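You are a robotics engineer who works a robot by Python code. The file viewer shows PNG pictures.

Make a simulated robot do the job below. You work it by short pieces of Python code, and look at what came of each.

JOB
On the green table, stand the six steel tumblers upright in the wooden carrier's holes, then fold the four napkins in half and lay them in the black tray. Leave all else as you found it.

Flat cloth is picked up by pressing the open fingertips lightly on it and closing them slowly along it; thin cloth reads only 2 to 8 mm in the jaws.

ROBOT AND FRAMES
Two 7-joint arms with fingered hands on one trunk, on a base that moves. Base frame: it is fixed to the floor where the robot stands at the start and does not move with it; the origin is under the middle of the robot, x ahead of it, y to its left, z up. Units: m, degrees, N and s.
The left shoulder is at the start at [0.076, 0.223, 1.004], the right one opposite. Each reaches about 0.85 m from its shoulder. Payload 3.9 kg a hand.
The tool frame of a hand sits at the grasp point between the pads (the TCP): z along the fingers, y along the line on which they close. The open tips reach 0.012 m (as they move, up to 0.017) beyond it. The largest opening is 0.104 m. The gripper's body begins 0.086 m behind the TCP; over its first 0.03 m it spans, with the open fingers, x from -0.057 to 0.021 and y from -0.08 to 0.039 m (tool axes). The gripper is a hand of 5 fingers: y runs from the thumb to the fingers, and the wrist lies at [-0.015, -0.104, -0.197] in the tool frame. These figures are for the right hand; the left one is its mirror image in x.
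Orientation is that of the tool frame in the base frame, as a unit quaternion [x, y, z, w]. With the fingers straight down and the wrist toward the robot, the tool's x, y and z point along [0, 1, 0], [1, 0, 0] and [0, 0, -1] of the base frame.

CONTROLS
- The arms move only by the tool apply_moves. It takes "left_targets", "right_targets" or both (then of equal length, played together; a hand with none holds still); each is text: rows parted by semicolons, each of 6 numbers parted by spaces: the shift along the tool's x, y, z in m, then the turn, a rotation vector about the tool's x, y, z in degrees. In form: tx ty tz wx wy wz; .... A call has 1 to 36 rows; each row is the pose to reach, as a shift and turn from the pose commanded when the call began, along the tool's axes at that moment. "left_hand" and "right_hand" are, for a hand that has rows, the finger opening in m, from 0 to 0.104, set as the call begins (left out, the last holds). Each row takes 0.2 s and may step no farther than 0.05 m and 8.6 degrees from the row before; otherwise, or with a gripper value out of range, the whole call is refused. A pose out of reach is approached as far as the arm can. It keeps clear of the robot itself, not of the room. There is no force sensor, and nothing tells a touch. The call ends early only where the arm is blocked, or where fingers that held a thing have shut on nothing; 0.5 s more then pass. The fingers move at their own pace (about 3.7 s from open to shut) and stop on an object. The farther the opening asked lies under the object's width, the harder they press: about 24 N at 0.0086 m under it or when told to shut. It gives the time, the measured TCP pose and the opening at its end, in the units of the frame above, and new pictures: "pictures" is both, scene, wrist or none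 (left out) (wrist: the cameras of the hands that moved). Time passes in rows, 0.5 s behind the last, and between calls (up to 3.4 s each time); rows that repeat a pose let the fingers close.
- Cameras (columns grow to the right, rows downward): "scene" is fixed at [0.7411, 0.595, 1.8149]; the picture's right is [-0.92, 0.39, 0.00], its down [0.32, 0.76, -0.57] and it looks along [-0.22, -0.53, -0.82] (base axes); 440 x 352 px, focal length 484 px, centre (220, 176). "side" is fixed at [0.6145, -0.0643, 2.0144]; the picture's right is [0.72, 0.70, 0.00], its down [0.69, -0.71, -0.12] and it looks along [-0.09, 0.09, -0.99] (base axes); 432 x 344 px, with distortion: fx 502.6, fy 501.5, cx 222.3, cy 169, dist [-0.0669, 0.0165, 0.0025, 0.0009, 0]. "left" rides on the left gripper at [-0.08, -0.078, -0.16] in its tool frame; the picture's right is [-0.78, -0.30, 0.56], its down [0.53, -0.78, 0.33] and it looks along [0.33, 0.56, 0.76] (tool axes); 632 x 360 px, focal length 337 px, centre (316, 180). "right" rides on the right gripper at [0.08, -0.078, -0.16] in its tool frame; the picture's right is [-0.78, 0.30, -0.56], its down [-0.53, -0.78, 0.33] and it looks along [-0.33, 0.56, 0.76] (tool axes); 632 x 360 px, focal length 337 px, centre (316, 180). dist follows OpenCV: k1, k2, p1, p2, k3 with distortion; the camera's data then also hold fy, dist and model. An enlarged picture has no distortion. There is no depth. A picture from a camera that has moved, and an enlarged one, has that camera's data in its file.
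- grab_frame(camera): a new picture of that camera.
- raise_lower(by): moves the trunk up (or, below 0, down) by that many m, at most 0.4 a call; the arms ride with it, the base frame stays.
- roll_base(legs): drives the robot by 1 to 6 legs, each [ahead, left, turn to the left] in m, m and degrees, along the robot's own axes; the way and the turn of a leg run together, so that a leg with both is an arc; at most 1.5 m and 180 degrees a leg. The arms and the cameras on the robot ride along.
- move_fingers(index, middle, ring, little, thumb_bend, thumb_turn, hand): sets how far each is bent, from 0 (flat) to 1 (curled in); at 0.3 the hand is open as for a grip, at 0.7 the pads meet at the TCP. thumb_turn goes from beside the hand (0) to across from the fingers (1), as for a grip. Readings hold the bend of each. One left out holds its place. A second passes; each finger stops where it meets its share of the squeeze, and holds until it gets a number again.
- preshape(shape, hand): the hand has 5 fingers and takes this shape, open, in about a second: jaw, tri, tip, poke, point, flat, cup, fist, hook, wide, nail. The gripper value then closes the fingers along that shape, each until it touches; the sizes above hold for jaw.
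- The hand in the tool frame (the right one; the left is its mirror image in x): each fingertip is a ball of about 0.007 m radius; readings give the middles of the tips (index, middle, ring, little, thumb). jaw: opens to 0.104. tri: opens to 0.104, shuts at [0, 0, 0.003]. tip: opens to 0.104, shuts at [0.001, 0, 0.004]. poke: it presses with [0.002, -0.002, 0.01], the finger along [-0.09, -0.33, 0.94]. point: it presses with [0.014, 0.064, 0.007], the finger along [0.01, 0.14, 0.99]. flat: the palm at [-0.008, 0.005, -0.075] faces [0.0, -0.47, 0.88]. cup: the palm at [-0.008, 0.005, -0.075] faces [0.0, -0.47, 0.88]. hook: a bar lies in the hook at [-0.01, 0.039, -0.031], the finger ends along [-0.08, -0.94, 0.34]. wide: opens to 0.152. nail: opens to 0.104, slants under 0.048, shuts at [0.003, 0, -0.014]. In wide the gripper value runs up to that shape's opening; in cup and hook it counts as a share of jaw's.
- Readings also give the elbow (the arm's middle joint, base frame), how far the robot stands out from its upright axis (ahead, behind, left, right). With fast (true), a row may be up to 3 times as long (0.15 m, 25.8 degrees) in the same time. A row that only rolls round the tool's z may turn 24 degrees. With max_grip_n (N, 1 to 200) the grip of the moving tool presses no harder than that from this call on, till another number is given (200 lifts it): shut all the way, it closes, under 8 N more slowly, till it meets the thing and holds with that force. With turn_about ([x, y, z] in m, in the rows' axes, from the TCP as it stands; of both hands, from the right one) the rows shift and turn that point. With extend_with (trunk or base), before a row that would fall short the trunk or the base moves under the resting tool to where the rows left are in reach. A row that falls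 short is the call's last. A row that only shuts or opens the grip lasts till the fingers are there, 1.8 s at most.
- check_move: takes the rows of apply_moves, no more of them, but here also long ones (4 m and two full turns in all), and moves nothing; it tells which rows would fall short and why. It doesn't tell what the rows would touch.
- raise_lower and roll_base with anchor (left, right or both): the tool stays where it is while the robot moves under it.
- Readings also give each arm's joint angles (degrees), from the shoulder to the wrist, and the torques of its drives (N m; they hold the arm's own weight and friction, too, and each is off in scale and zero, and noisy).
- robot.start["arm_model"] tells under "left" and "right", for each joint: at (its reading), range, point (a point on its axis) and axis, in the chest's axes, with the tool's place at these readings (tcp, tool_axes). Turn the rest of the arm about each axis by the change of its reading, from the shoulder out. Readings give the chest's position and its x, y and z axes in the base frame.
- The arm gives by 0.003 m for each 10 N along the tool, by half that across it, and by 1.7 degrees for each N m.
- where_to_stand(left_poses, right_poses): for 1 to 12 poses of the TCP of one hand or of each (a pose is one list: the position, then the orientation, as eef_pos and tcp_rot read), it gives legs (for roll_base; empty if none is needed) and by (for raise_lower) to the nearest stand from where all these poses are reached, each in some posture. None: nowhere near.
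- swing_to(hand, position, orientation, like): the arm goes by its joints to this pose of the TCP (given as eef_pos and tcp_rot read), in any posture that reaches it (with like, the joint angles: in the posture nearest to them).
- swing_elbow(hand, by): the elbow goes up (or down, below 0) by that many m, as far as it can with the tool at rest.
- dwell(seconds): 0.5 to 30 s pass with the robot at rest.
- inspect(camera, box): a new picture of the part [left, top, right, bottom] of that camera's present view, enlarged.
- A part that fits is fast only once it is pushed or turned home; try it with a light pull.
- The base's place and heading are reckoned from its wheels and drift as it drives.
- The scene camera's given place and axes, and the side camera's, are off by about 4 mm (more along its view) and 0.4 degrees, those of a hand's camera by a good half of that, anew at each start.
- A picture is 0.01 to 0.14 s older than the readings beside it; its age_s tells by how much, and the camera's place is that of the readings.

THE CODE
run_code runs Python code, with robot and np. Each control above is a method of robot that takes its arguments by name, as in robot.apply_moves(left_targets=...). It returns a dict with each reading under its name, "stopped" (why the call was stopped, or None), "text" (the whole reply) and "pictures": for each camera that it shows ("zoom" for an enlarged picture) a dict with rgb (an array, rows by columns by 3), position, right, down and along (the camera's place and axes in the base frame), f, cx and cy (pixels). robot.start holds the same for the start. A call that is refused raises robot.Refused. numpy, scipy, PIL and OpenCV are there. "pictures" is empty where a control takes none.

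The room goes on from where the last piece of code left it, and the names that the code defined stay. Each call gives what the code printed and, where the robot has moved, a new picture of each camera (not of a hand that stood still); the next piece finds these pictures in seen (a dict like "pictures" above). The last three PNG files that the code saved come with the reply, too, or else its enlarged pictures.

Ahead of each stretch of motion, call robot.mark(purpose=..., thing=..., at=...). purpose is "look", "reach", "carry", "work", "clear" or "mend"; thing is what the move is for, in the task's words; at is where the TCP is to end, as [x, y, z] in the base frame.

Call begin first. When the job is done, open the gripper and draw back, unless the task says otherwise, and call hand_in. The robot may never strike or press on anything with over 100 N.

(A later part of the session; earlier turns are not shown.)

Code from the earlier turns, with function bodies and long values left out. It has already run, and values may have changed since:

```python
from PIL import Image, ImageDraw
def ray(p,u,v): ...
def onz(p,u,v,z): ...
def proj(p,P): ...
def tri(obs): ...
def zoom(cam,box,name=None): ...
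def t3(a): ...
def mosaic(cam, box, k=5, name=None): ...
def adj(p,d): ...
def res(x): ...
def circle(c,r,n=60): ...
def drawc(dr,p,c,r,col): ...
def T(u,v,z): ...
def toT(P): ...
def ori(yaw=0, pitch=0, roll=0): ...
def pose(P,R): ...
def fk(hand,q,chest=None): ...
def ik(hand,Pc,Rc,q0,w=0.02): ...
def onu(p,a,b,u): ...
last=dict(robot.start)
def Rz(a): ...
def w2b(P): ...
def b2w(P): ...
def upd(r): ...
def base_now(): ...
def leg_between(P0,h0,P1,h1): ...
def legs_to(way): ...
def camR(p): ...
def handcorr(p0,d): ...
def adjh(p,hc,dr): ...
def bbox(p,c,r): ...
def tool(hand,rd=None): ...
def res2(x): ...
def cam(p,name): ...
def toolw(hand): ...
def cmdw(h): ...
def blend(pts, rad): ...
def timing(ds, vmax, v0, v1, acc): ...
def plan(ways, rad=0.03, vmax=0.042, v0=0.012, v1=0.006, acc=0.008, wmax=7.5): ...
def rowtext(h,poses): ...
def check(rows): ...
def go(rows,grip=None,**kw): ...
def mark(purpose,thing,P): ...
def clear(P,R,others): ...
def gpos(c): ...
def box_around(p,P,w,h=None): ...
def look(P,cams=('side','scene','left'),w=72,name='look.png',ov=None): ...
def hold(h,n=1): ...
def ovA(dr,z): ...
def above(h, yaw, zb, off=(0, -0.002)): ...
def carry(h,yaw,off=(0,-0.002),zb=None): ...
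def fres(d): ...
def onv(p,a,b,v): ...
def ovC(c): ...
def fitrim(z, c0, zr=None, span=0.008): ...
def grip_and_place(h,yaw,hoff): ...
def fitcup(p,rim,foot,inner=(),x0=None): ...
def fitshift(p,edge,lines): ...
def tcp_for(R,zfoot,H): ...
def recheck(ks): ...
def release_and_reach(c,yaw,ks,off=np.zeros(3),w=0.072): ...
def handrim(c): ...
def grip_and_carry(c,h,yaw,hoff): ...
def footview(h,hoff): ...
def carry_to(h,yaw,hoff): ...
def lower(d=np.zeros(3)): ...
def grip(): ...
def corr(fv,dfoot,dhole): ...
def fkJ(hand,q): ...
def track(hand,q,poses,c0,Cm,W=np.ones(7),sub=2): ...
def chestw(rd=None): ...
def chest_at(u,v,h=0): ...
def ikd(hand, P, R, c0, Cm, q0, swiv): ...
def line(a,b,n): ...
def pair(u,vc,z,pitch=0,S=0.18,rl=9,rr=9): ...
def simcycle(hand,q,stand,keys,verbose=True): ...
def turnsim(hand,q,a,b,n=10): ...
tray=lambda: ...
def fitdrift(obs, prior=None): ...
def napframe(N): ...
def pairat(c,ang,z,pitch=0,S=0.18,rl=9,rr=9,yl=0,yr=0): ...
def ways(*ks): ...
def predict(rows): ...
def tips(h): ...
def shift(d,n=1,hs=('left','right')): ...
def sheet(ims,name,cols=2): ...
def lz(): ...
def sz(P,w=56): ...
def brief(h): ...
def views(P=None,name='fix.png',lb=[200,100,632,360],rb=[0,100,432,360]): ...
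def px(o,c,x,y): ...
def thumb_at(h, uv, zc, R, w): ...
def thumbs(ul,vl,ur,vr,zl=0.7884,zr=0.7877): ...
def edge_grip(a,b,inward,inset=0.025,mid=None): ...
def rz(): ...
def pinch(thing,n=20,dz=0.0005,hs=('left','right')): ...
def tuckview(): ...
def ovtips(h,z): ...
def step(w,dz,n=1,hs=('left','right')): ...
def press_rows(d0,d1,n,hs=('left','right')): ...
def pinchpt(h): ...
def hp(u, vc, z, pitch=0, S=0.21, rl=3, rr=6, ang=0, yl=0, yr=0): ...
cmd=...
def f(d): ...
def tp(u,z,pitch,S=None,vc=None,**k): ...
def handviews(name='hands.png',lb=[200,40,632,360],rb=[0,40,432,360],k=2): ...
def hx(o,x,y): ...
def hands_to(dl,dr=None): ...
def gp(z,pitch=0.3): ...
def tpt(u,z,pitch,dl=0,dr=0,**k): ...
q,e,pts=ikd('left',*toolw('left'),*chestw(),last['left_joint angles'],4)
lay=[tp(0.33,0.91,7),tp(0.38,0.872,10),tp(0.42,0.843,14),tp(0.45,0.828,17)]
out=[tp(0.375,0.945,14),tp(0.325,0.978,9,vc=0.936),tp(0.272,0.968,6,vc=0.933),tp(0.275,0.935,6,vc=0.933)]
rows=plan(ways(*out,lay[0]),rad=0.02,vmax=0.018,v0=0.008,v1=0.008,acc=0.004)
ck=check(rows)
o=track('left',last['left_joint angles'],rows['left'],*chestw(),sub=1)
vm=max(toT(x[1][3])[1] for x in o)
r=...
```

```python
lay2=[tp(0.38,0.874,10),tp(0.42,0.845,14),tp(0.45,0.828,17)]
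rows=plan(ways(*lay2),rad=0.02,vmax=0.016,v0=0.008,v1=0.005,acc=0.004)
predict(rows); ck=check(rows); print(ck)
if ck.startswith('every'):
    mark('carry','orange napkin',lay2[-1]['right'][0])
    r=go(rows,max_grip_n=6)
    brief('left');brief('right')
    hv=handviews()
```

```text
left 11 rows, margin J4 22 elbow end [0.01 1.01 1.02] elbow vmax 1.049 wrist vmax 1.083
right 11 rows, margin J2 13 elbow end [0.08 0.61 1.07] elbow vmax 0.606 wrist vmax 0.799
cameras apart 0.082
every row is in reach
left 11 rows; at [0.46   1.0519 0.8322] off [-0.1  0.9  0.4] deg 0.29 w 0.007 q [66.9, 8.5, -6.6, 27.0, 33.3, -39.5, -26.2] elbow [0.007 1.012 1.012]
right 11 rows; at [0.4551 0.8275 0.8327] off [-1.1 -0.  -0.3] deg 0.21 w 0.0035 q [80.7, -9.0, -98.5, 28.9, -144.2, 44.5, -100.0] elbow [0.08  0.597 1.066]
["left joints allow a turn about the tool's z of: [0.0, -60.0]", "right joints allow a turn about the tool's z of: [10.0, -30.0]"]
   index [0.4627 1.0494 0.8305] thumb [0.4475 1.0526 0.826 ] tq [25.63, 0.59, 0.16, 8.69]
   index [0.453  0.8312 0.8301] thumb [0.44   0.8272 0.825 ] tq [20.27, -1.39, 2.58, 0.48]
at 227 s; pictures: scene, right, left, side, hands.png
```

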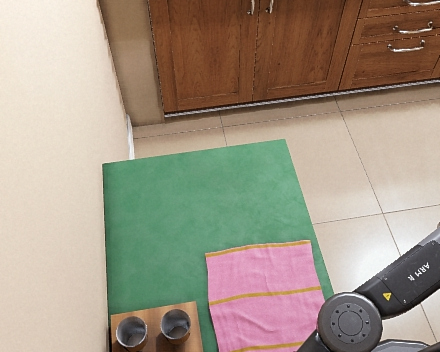

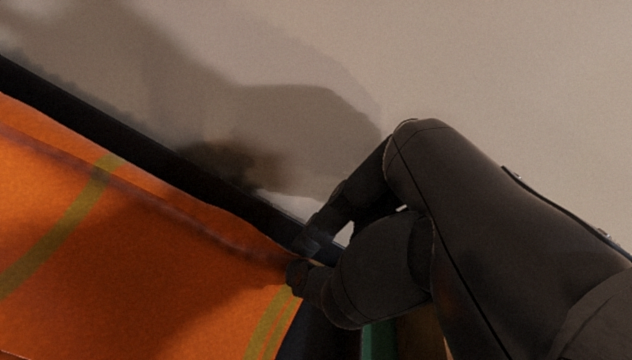

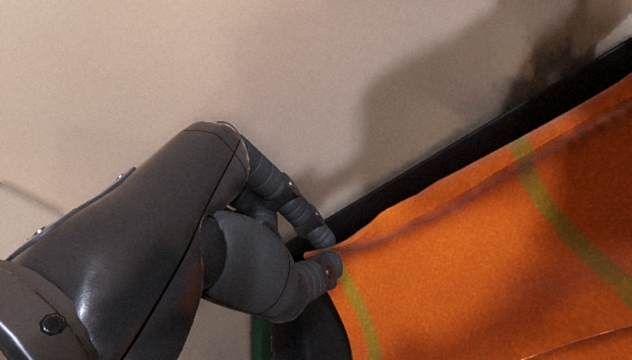

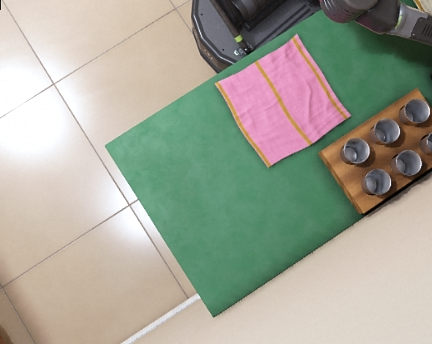

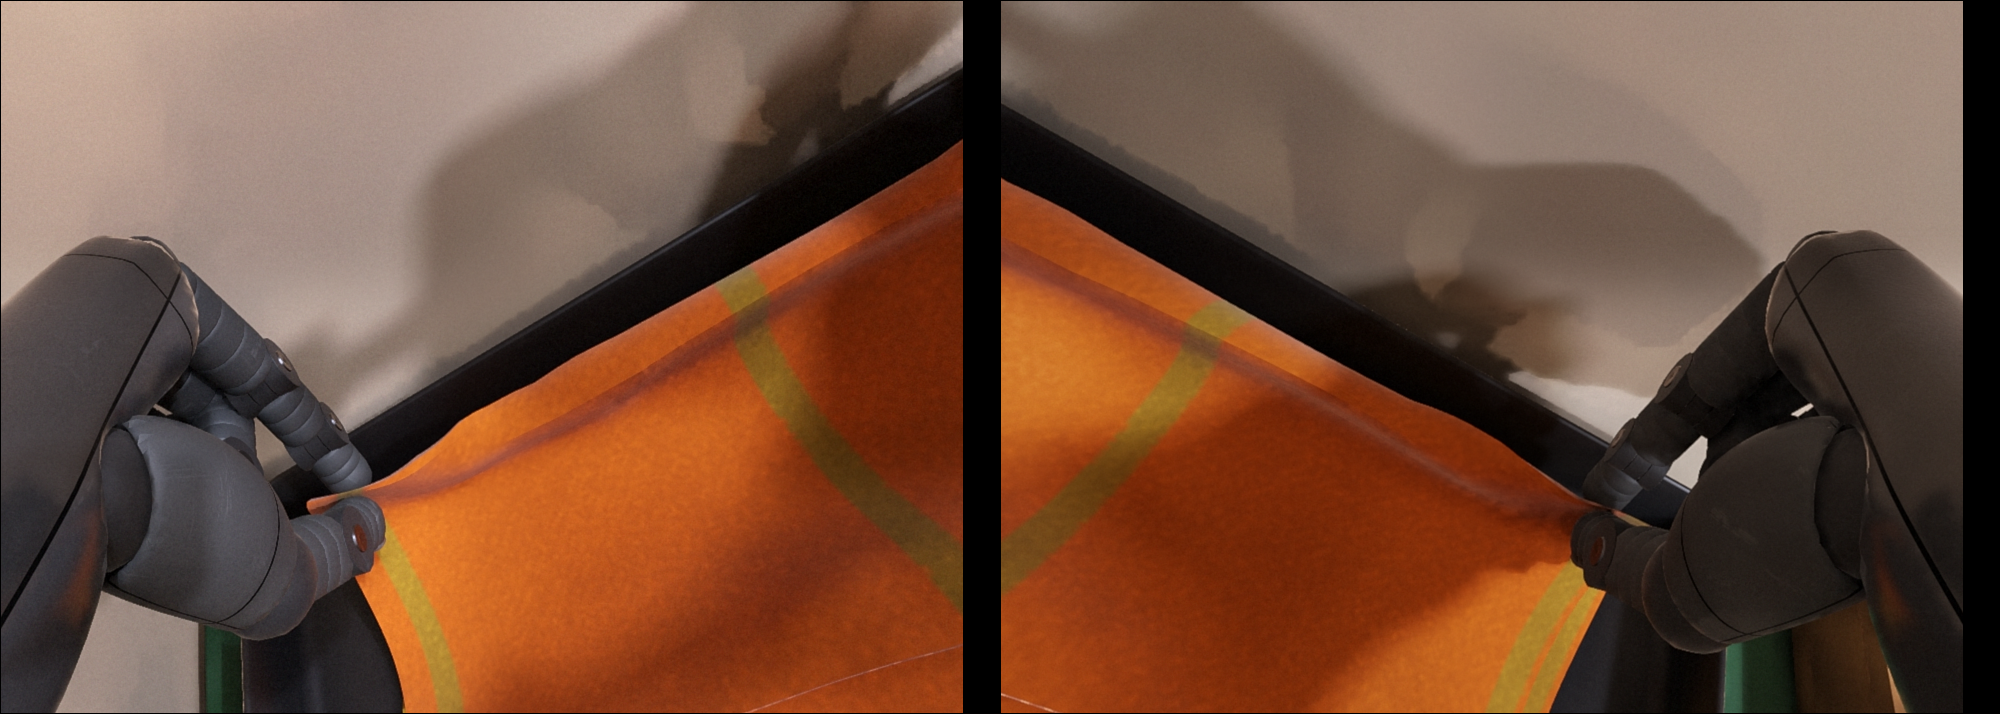

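```python
for p in [(750,712),(860,672),(960,647),(1002,693),(1040,711),(962,711),(1001,711)]:
    print(p,[np.round(toT(onz(*hx(hv,*p),z)),3) for z in (0.80,0.815)])
sheet([zoom('left',[472,270,632,360])['rgb'],zoom('right',[0,270,160,360])['rgb']],'film.png')
```

```text
(750, 712) [array([0.38 , 0.991, 0.8  ]), array([0.376, 0.991, 0.815])]
(860, 672) [array([0.379, 0.97 , 0.8  ]), array([0.375, 0.971, 0.815])]
(960, 647) [array([0.377, 0.954, 0.8  ]), array([0.373, 0.957, 0.815])]
(1002, 693) [array([0.374, 0.93 , 0.8  ]), array([0.37 , 0.927, 0.815])]
(1040, 711) [array([0.373, 0.923, 0.8  ]), array([0.37 , 0.92 , 0.815])]
(962, 711) [array([0.368, 0.961, 0.8  ]), array([0.365, 0.963, 0.815])]
(1001, 711) [array([0.371, 0.928, 0.8  ]), array([0.368, 0.925, 0.815])]
at 227 s; pictures: film.png
```

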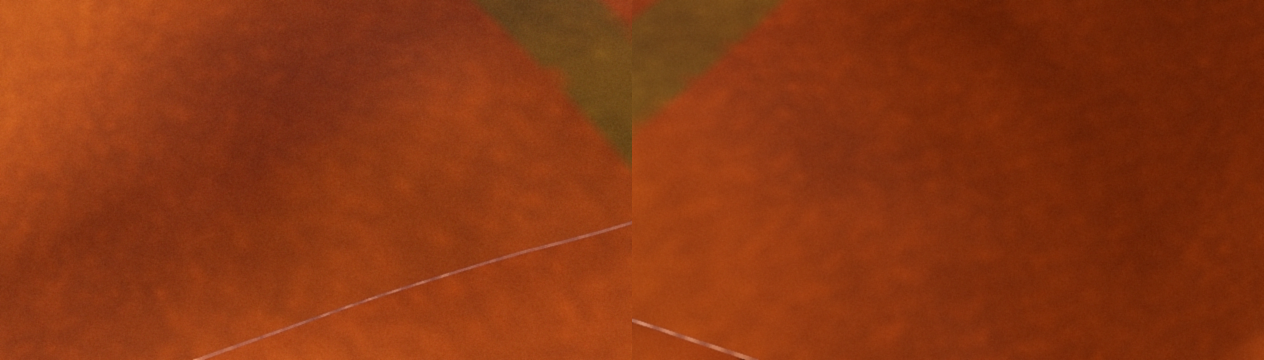

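```python
ks=[tp(0.438,0.819,12),tp(0.428,0.814,8)]
rows=plan(ways(*ks),rad=0.005,vmax=0.009,v0=0.006,v1=0.004,acc=0.004)
predict(rows); ck=check(rows); print(ck)
if ck.startswith('every'):
    r=go(rows,max_grip_n=6)
    brief('left');brief('right')
    hv=handviews()
```

```text
left 4 rows, margin J4 19 elbow end [0.02 1.01 1.03] elbow vmax 1.013 wrist vmax 1.083
right 4 rows, margin J2 12 elbow end [0.08 0.61 1.06] elbow vmax 0.608 wrist vmax 0.799
cameras apart 0.082
every row is in reach
left 4 rows; at [0.439  1.0524 0.8176] off [0.5 1.2 0.7] deg 0.14 w 0.007 q [69.5, 8.5, -9.0, 23.4, 29.6, -46.6, -21.6] elbow [0.013 1.013 1.026]
right 4 rows; at [0.4341 0.8277 0.8168] off [-0.7  0.2 -0.4] deg 0.22 w 0.0035 q [80.3, -9.4, -94.0, 27.1, -134.2, 47.4, -110.4] elbow [0.079 0.599 1.065]
["left joints allow a turn about the tool's z of: [0.0, -50.0]", "right joints allow a turn about the tool's z of: [10.0, -30.0]"]
   index [0.4414 1.0499 0.8154] thumb [0.4256 1.0531 0.8135] tq [26.41, 0.45, 0.02, 8.87]
   index [0.4315 0.8315 0.8146] thumb [0.4179 0.8275 0.8116] tq [19.61, -2.4, 2.48, 0.68]
at 228 s; pictures: scene, right, left, side, hands.png
```

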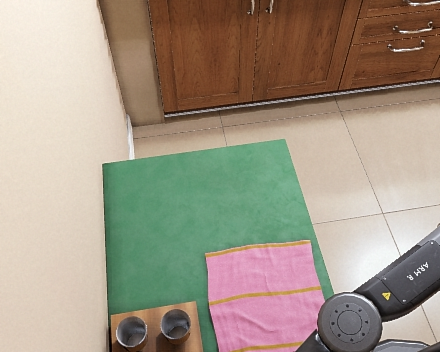

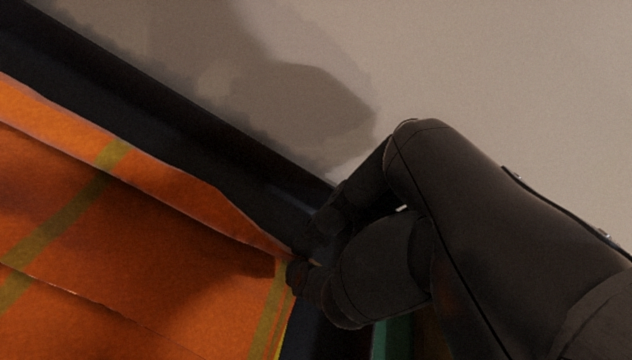

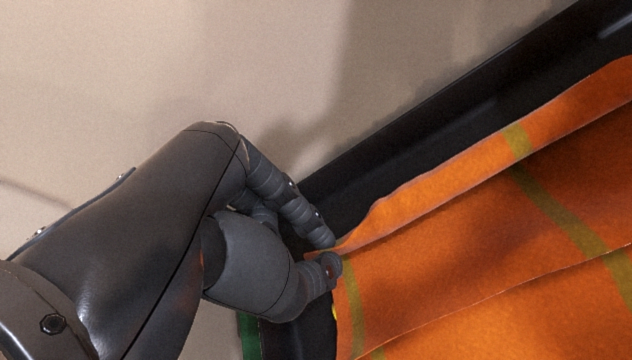

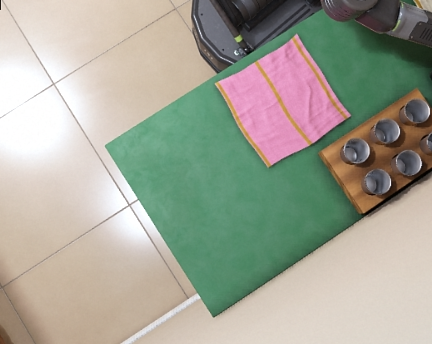

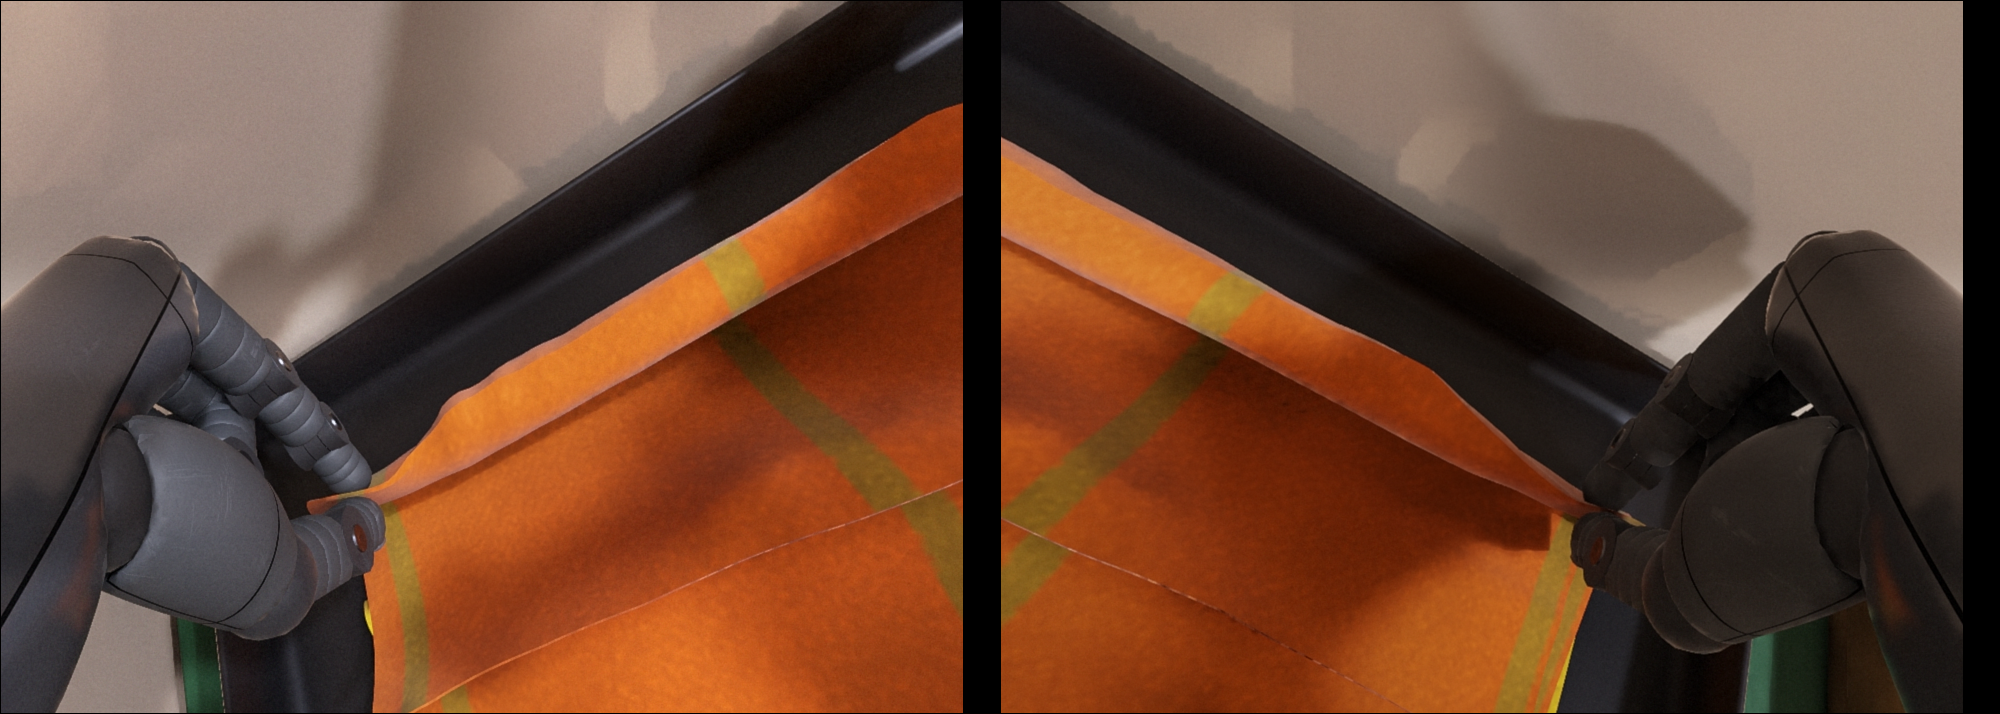

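```python
X,e=tri([hx(hv,903,501),hx(hv,1022,529)]); print('top flap edge mid',toT(X),e)
X,e=tri([hx(hv,722,243),hx(hv,1243,280)]); print('fold far',toT(X),e)
X,e=tri([hx(hv,748,309),hx(hv,1205,338)]); print('fold near',toT(X),e)
for p in [(410,712),(640,606),(900,502),(1020,528),(1250,625),(1420,712),(962,711),(1001,711),(1500,711)]:
    print(p,[np.round(toT(onz(*hx(hv,*p),z)),3) for z in (0.80,)])
```

```text
top flap edge mid [0.3751 0.9446 0.8018] [0.001, 0.001]
fold far [0.4356 0.9377 0.8221] [0.0011, 0.0011]
fold near [0.4262 0.9401 0.8065] [0.0011, 0.0011]
(410, 712) [array([0.382, 1.062, 0.8  ])]
(640, 606) [array([0.381, 0.999, 0.8  ])]
(900, 502) [array([0.377, 0.945, 0.8  ])]
(1020, 528) [array([0.375, 0.945, 0.8  ])]
(1250, 625) [array([0.372, 0.899, 0.8  ])]
(1420, 712) [array([0.367, 0.858, 0.8  ])]
(962, 711) [array([0.343, 0.961, 0.8  ])]
(1001, 711) [array([0.346, 0.928, 0.8  ])]
(1500, 711) [array([0.372, 0.84 , 0.8  ])]
at 228 s; pictures: none, as the robot has not moved
```

```python
mark('mend','orange napkin',tp(0.34,0.915,6)['right'][0])
ks=[tp(0.415,0.85,7),tp(0.385,0.878,6)]
rows=plan(ways(*ks),rad=0.015,vmax=0.016,v0=0.008,v1=0.008,acc=0.004)
predict(rows); ck=check(rows); print(ck)
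if ck.startswith('every'):
    r=go(rows,max_grip_n=6)
    brief('left');brief('right')
    hv=handviews()
```

```text
left 6 rows, margin J4 25 elbow end [-0.01  1.04  0.98] elbow vmax 1.035 wrist vmax 1.082
right 6 rows, margin J2 14 elbow end [0.1  0.55 1.1 ] elbow vmax 0.597 wrist vmax 0.798
cameras apart 0.082
every row is in reach
left 6 rows; at [0.3958 1.0522 0.8817] off [0.2 1.2 1. ] deg 0.34 w 0.007 q [60.2, 13.2, -9.5, 55.1, 26.5, -68.1, -10.0] elbow [-0.018  1.035  0.981]
right 6 rows; at [0.3898 0.827  0.8808] off [-2.2 -0.1 -0. ] deg 0.13 w 0.0035 q [87.2, 1.6, -93.7, 55.0, -133.9, 62.9, -101.0] elbow [0.102 0.54  1.102]
["left joints allow a turn about the tool's z of: [30.0, -80.0]", "right joints allow a turn about the tool's z of: [40.0, -40.0]"]
   index [0.3981 1.0498 0.8795] thumb [0.3823 1.0529 0.878 ] tq [24.2, 0.92, 1.05, 8.28]
   index [0.3872 0.8308 0.8787] thumb [0.3735 0.8269 0.8761] tq [19.43, -1.09, 4.99, 0.51]
at 230 s; pictures: scene, right, left, side, hands.png
```

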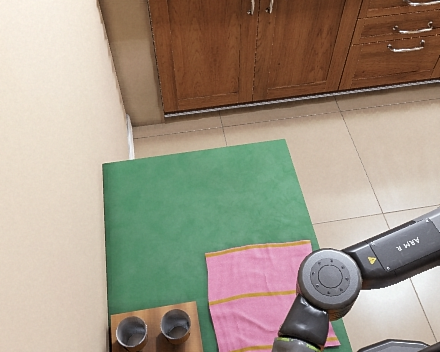

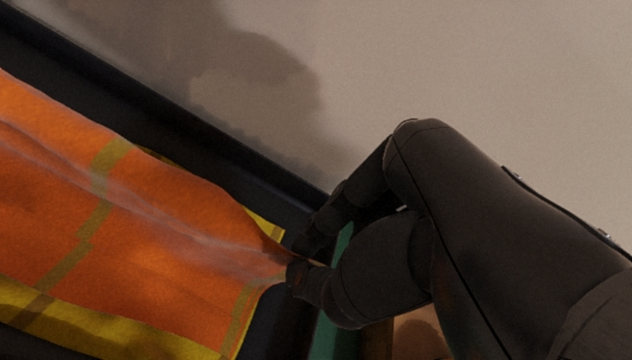

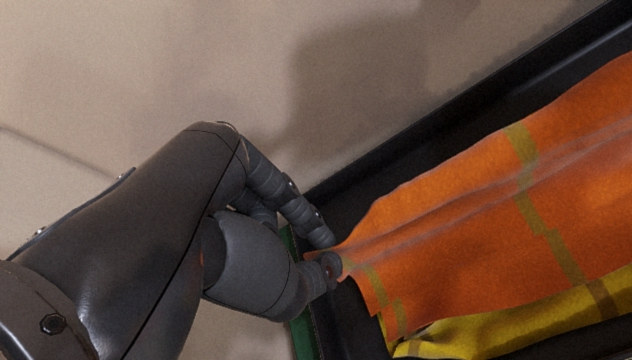

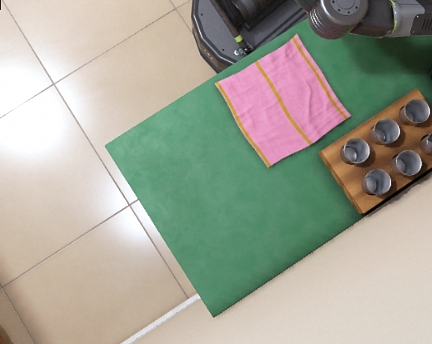

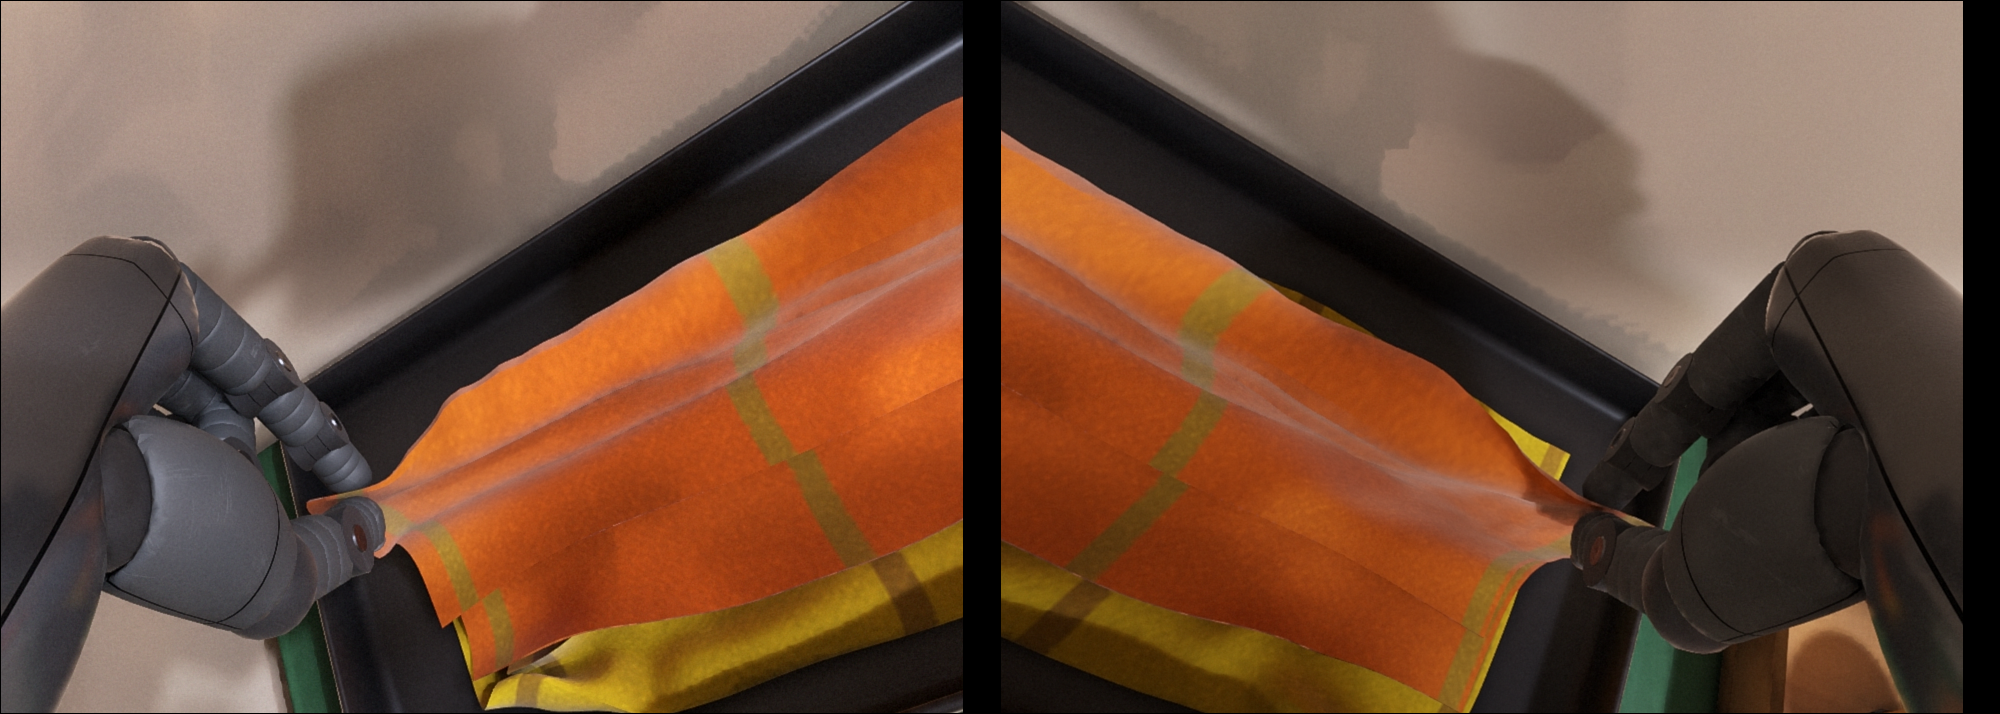

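```python
print('top mid',*[toT(x) if i==0 else x for i,x in enumerate(tri([hx(hv,781,462),hx(hv,1163,474)]))])
print('low mid',*[toT(x) if i==0 else x for i,x in enumerate(tri([hx(hv,863,562),hx(hv,1082,577)]))])
for n,p in {'topL':(443,628),'lowL':(476,680),'topR':(1484,640),'lowR':(1458,711),'yelfoldL':(487,709),'yelfold':(920,625)}.items(): print(n,np.round(toT(onz(*hx(hv,*p),0.797)),3))
```

```text
top mid [0.3735 0.945  0.788 ] [0.0011, 0.0011]
low mid [0.3387 0.946  0.7877] [0.001, 0.001]
topL [0.376 1.071 0.797]
lowL [0.355 1.066 0.797]
topR [0.358 0.829 0.797]
lowR [0.335 0.83  0.797]
yelfoldL [0.346 1.067 0.797]
yelfold [0.32  0.947 0.797]
at 230 s; pictures: none, as the robot has not moved
```

```python
ks=[tpt(0.362,0.903,6,-0.004,0.004),tpt(0.333,0.909,6,-0.006,0.004)]
rows=plan(ways(*ks),rad=0.012,vmax=0.014,v0=0.008,v1=0.005,acc=0.004)
predict(rows); ck=check(rows); print(ck)
if ck.startswith('every'):
    r=go(rows,max_grip_n=6)
    brief('left');brief('right')
    hv=handviews()
```

```text
left 6 rows, margin J6 36 elbow end [-0.05  1.05  0.95] elbow vmax 1.052 wrist vmax 1.082
right 6 rows, margin J2 25 elbow end [0.11 0.51 1.12] elbow vmax 0.540 wrist vmax 0.798
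cameras apart 0.082
every row is in reach
left 6 rows; at [0.3439 1.0521 0.9067] off [0.3 1.1 1. ] deg 0.34 w 0.007 q [52.6, 16.8, -7.8, 74.7, 27.4, -79.0, -5.2] elbow [-0.048  1.051  0.949]
right 6 rows; at [0.3382 0.8271 0.9154] off [-1.9 -0.2 -0.4] deg 0.2 w 0.0035 q [90.9, 6.7, -93.4, 72.6, -134.2, 72.9, -93.0] elbow [0.107 0.511 1.123]
["left joints allow a turn about the tool's z of: [60.0, -110.0]", "right joints allow a turn about the tool's z of: [60.0, -50.0]"]
   index [0.3462 1.0497 0.9045] thumb [0.3304 1.0528 0.903 ] tq [22.32, 0.82, 1.99, 7.66]
   index [0.3355 0.8308 0.9133] thumb [0.3218 0.8269 0.9107] tq [19.12, -0.01, 6.1, 1.03]
at 233 s; pictures: scene, right, left, side, hands.png
```

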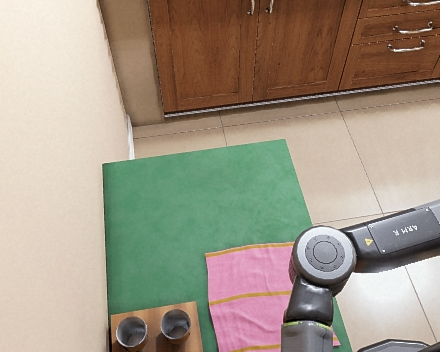

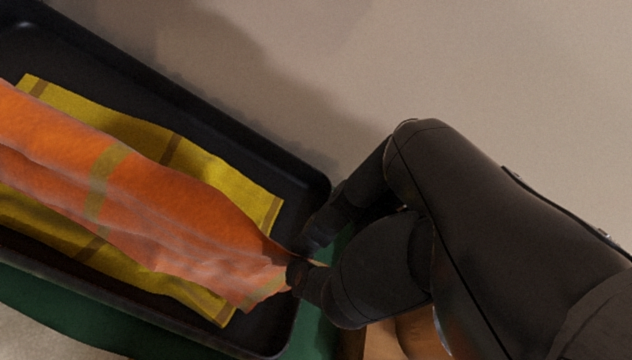

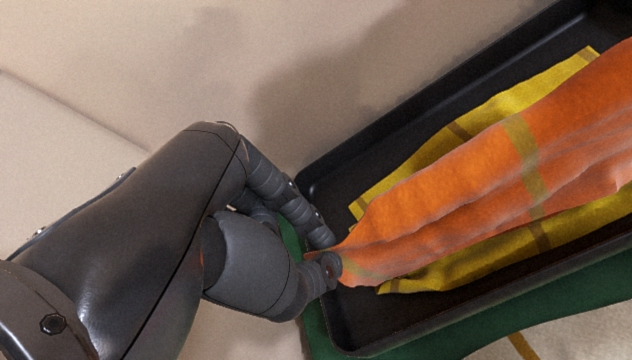

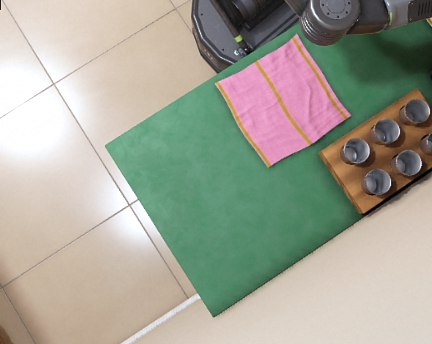

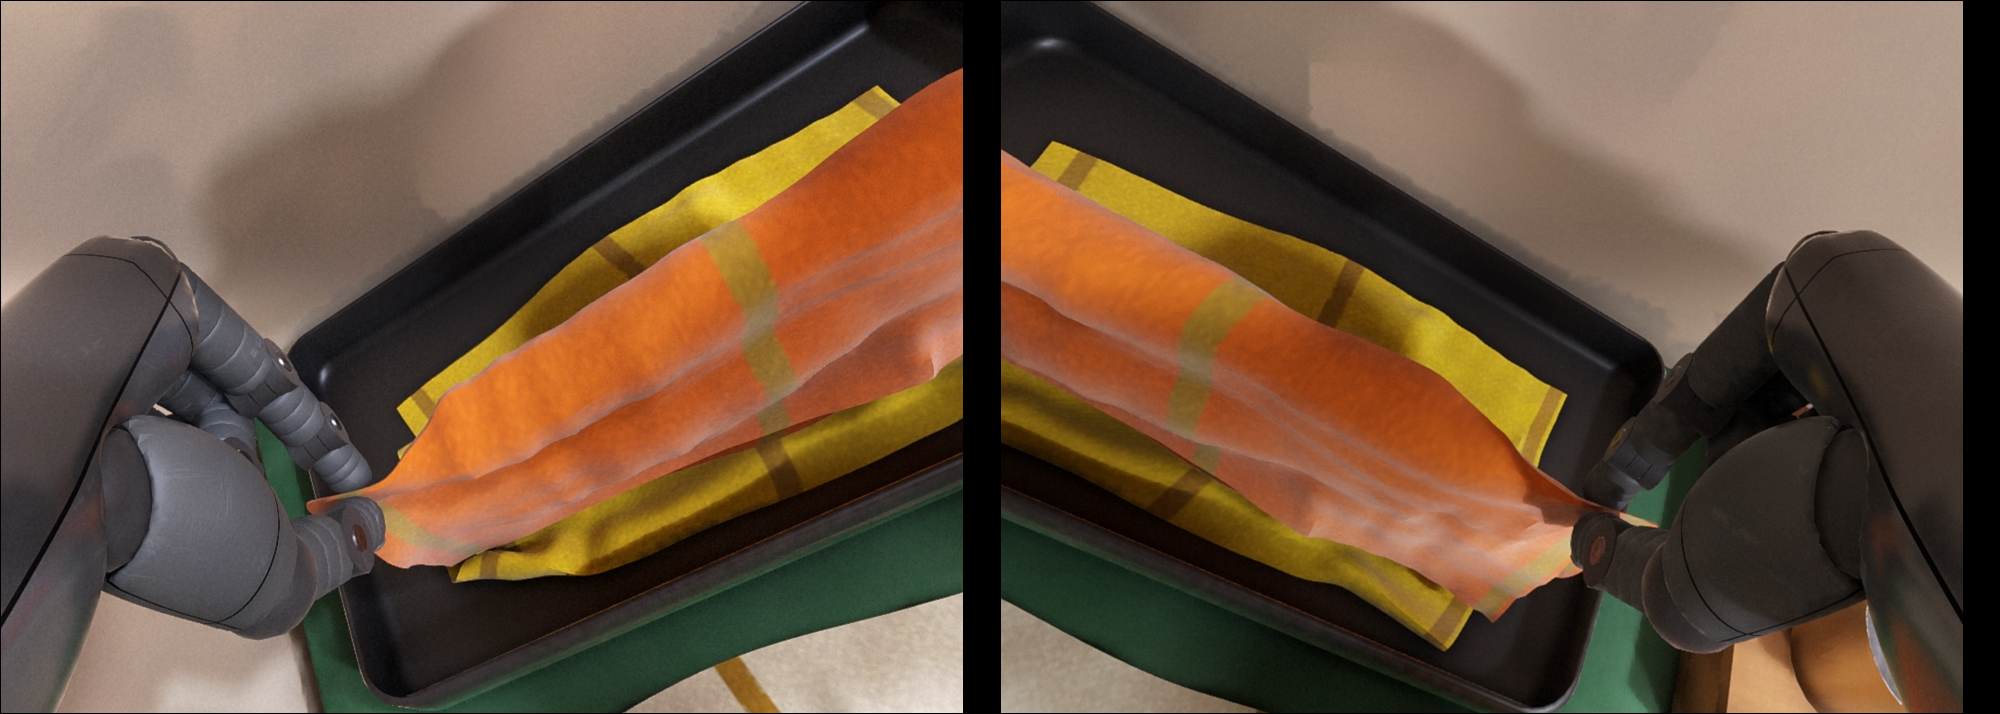

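```python
print('low mid',*[toT(x) if i==0 else x for i,x in enumerate(tri([hx(hv,776,435),hx(hv,1205,470)]))])
print('belly mid',*[toT(x) if i==0 else x for i,x in enumerate(tri([hx(hv,780,400),hx(hv,1183,430)]))])
print('kink',*[toT(x) if i==0 else x for i,x in enumerate(tri([hx(hv,932,375),hx(hv,1310,534)]))])
for z in (0.79,0.80,0.81,0.82,0.84): print(z,np.round(toT(onz(*hx(hv,1494,622),z)),3),np.round(toT(onz(*hx(hv,410,567),z)),3),np.round(toT(onz(*hx(hv,470,555),z)),3))
a=zoom('left',[330,215,490,305])['rgb']; b=zoom('left',[472,165,632,255])['rgb']; c_=zoom('right',[0,190,160,280])['rgb']; d_=zoom('right',[150,240,310,330])['rgb']
Image.fromarray(np.vstack([np.hstack([a,b]),np.hstack([c_,d_])])).save('film.png')
```

```text
low mid [0.334  0.9386 0.8027] [0.0006, 0.0006]
belly mid [0.3238 0.941  0.8574] [0.0001, 0.0001]
kink [0.3232 0.8966 0.8157] [0.0008, 0.0008]
0.79 [0.324 0.816 0.79 ] [0.364 1.086 0.79 ] [0.355 1.059 0.79 ]
0.8 [0.322 0.819 0.8  ] [0.359 1.082 0.8  ] [0.351 1.056 0.8  ]
0.81 [0.319 0.822 0.81 ] [0.355 1.079 0.81 ] [0.347 1.053 0.81 ]
0.82 [0.316 0.825 0.82 ] [0.351 1.075 0.82 ] [0.343 1.05  0.82 ]
0.84 [0.311 0.83  0.84 ] [0.342 1.067 0.84 ] [0.335 1.045 0.84 ]
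at 233 s; pictures: film.png
```

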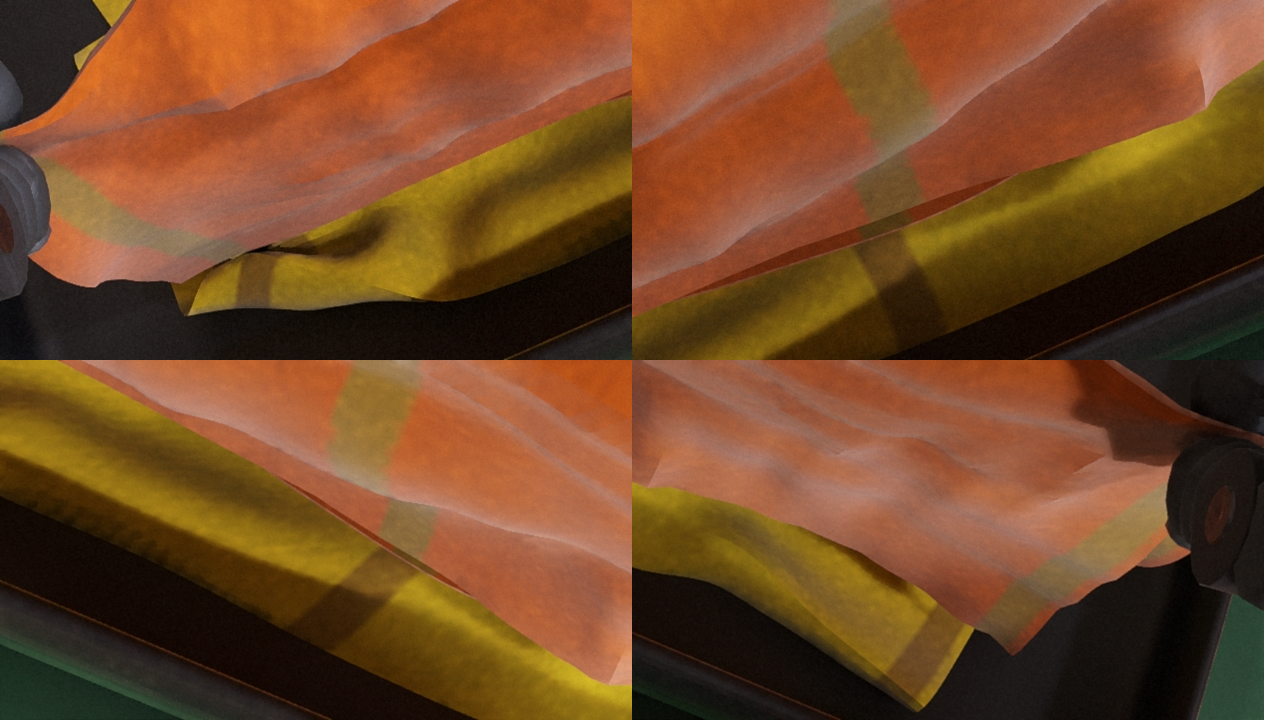

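```python
ks=[tpt(0.338,0.915,6,0.004,-0.002)]
rows=plan(ways(*ks),rad=0.012,vmax=0.01,v0=0.008,v1=0.005,acc=0.004)
r=go(rows,max_grip_n=6)
brief('left');brief('right')
a=zoom('left',[330,215,490,305])['rgb']; b=zoom('left',[472,165,632,255])['rgb']; c_=zoom('right',[0,190,160,280])['rgb']; d_=zoom('right',[150,240,310,330])['rgb']
Image.fromarray(np.vstack([np.hstack([a,b]),np.hstack([c_,d_])])).save('film.png')
hv=handviews()
```

```text
left 3 rows; at [0.3492 1.0522 0.9219] off [0.6 1.  0.2] deg 0.35 w 0.007 q [54.9, 16.7, -8.1, 73.4, 27.4, -80.1, -5.2] elbow [-0.04   1.051  0.959]
right 3 rows; at [0.3425 0.8274 0.9159] off [-2.4  0.3  0.1] deg 0.14 w 0.0035 q [90.9, 6.4, -93.3, 71.3, -133.9, 72.3, -93.9] elbow [0.108 0.513 1.124]
["left joints allow a turn about the tool's z of: [60.0, -110.0]", "right joints allow a turn about the tool's z of: [60.0, -50.0]"]
   index [0.3516 1.0497 0.9197] thumb [0.3357 1.0529 0.9182] tq [22.43, 1.36, 2.07, 7.79]
   index [0.3399 0.8312 0.9138] thumb [0.3262 0.8273 0.9113] tq [18.77, -1.05, 5.95, 0.39]
at 234 s; pictures: scene, right, left, side, film.png, hands.png
```

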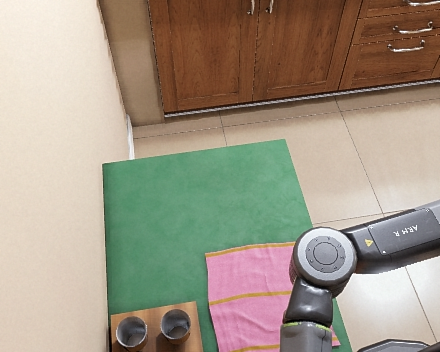

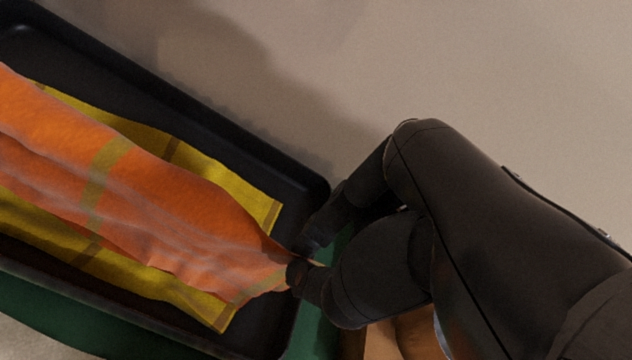

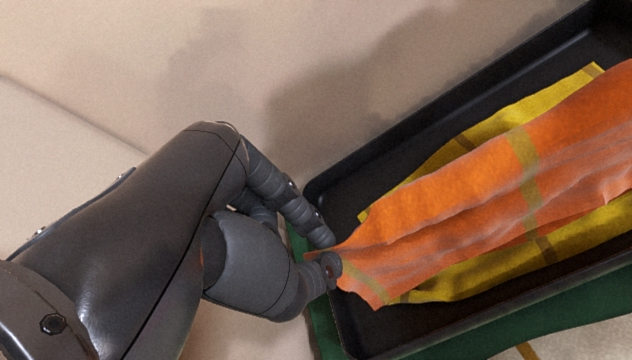

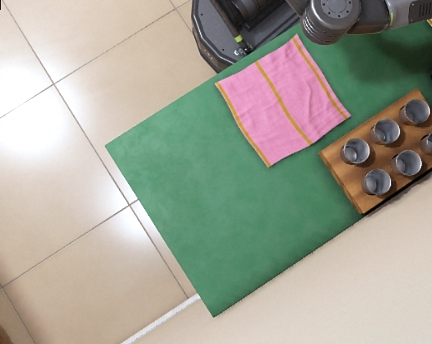

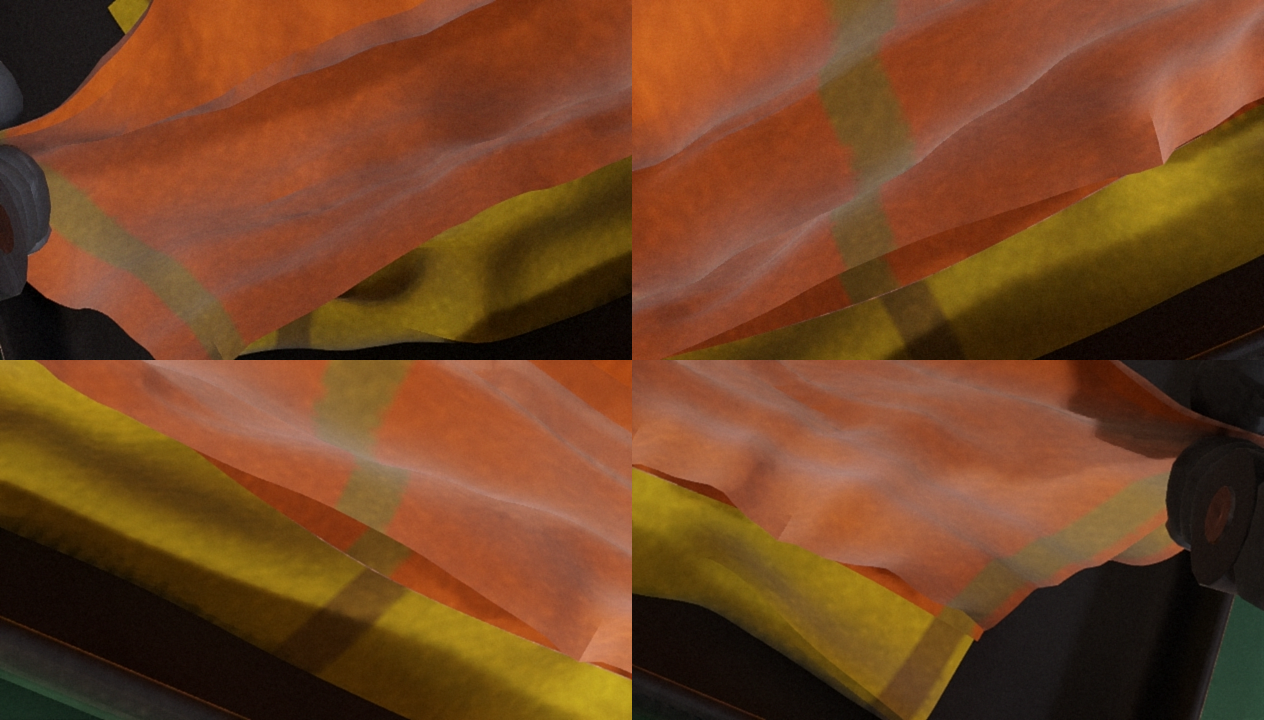

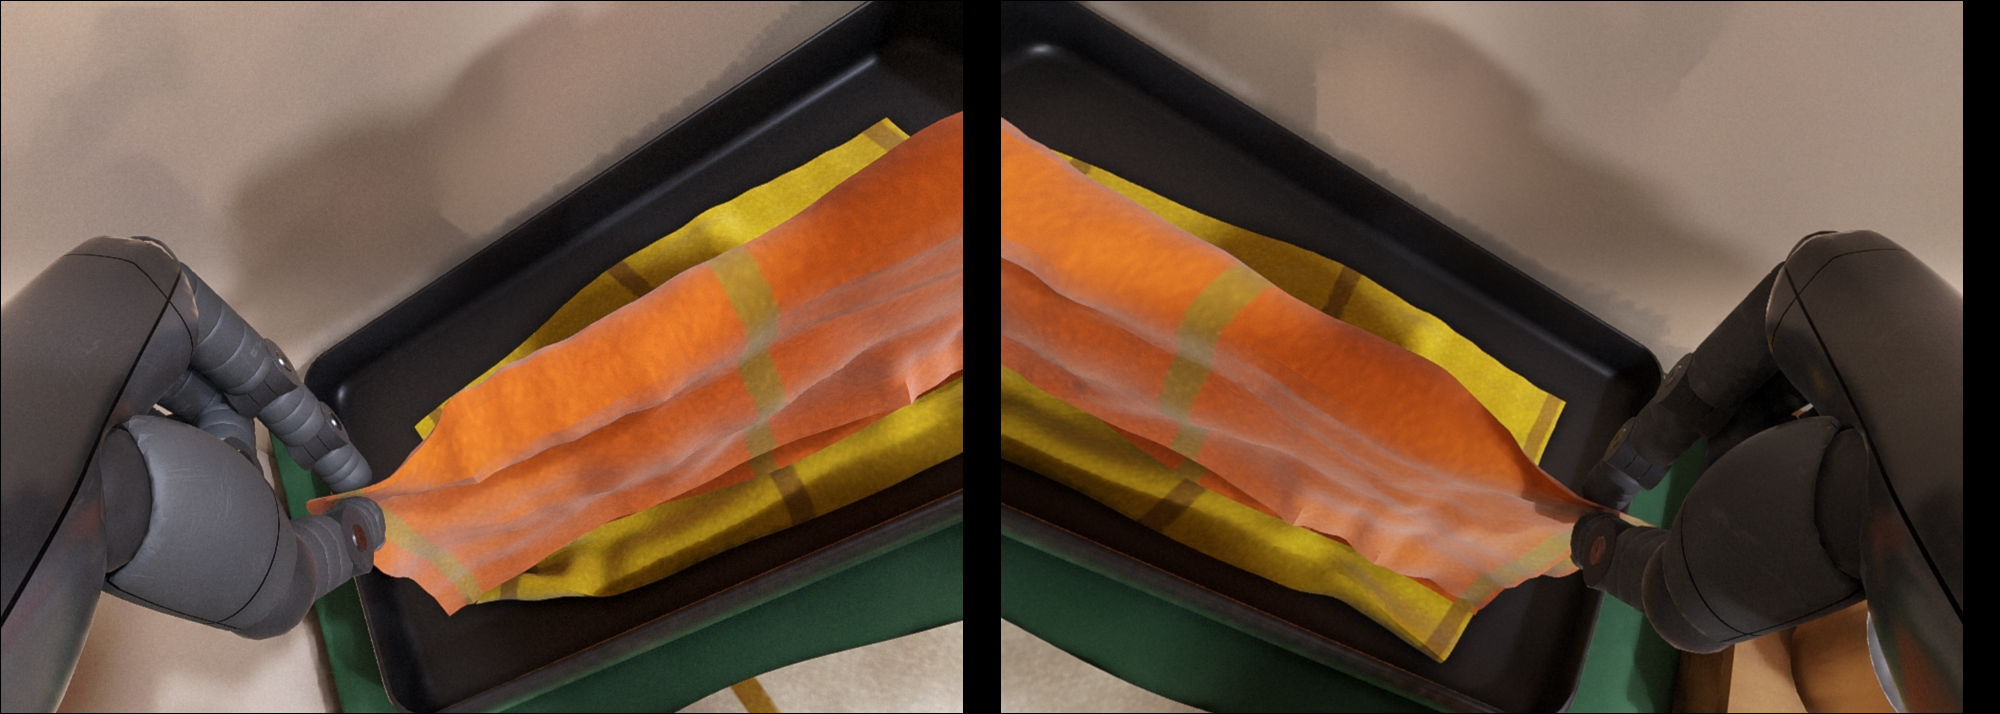

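```python
mark('carry','orange napkin',tp(0.415,0.816,6)['right'][0])
ks=[tpt(0.344,0.898,5,-0.002,0.003),tpt(0.362,0.883,4,-0.003,0.003),tpt(0.388,0.858,4,-0.002,0.002)]
rows=plan(ways(*ks),rad=0.008,vmax=0.011,v0=0.007,v1=0.007,acc=0.004)
predict(rows); ck=check(rows); print(ck)
r=go(rows,max_grip_n=6)
brief('left');brief('right')
hv=handviews()
```

```text
left 9 rows, margin J2 35 elbow end [-0.01  1.03  0.99] elbow vmax 1.051 wrist vmax 1.082
right 9 rows, margin J2 22 elbow end [0.1  0.56 1.09] elbow vmax 0.555 wrist vmax 0.798
cameras apart 0.082
every row is in reach
left 9 rows; at [0.3996 1.0513 0.8595] off [0.7 0.2 1. ] deg 0.35 w 0.007 q [61.3, 12.4, -10.2, 49.5, 26.5, -65.7, -11.2] elbow [-0.013  1.031  0.985]
right 9 rows; at [0.3929 0.8274 0.8623] off [-2.1  0.2 -0.1] deg 0.21 w 0.0035 q [85.9, 0.0, -94.1, 50.4, -131.8, 60.7, -103.5] elbow [0.1   0.549 1.095]
["left joints allow a turn about the tool's z of: [30.0, -70.0]", "right joints allow a turn about the tool's z of: [30.0, -40.0]"]
   index [0.4018 1.0489 0.8572] thumb [0.386  1.0521 0.8563] tq [23.74, 0.9, 1.03, 9.08]
   index [0.3902 0.8312 0.8603] thumb [0.3764 0.8273 0.8582] tq [20.08, -0.72, 4.45, 1.24]
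at 236 s; pictures: scene, right, left, side, hands.png
```

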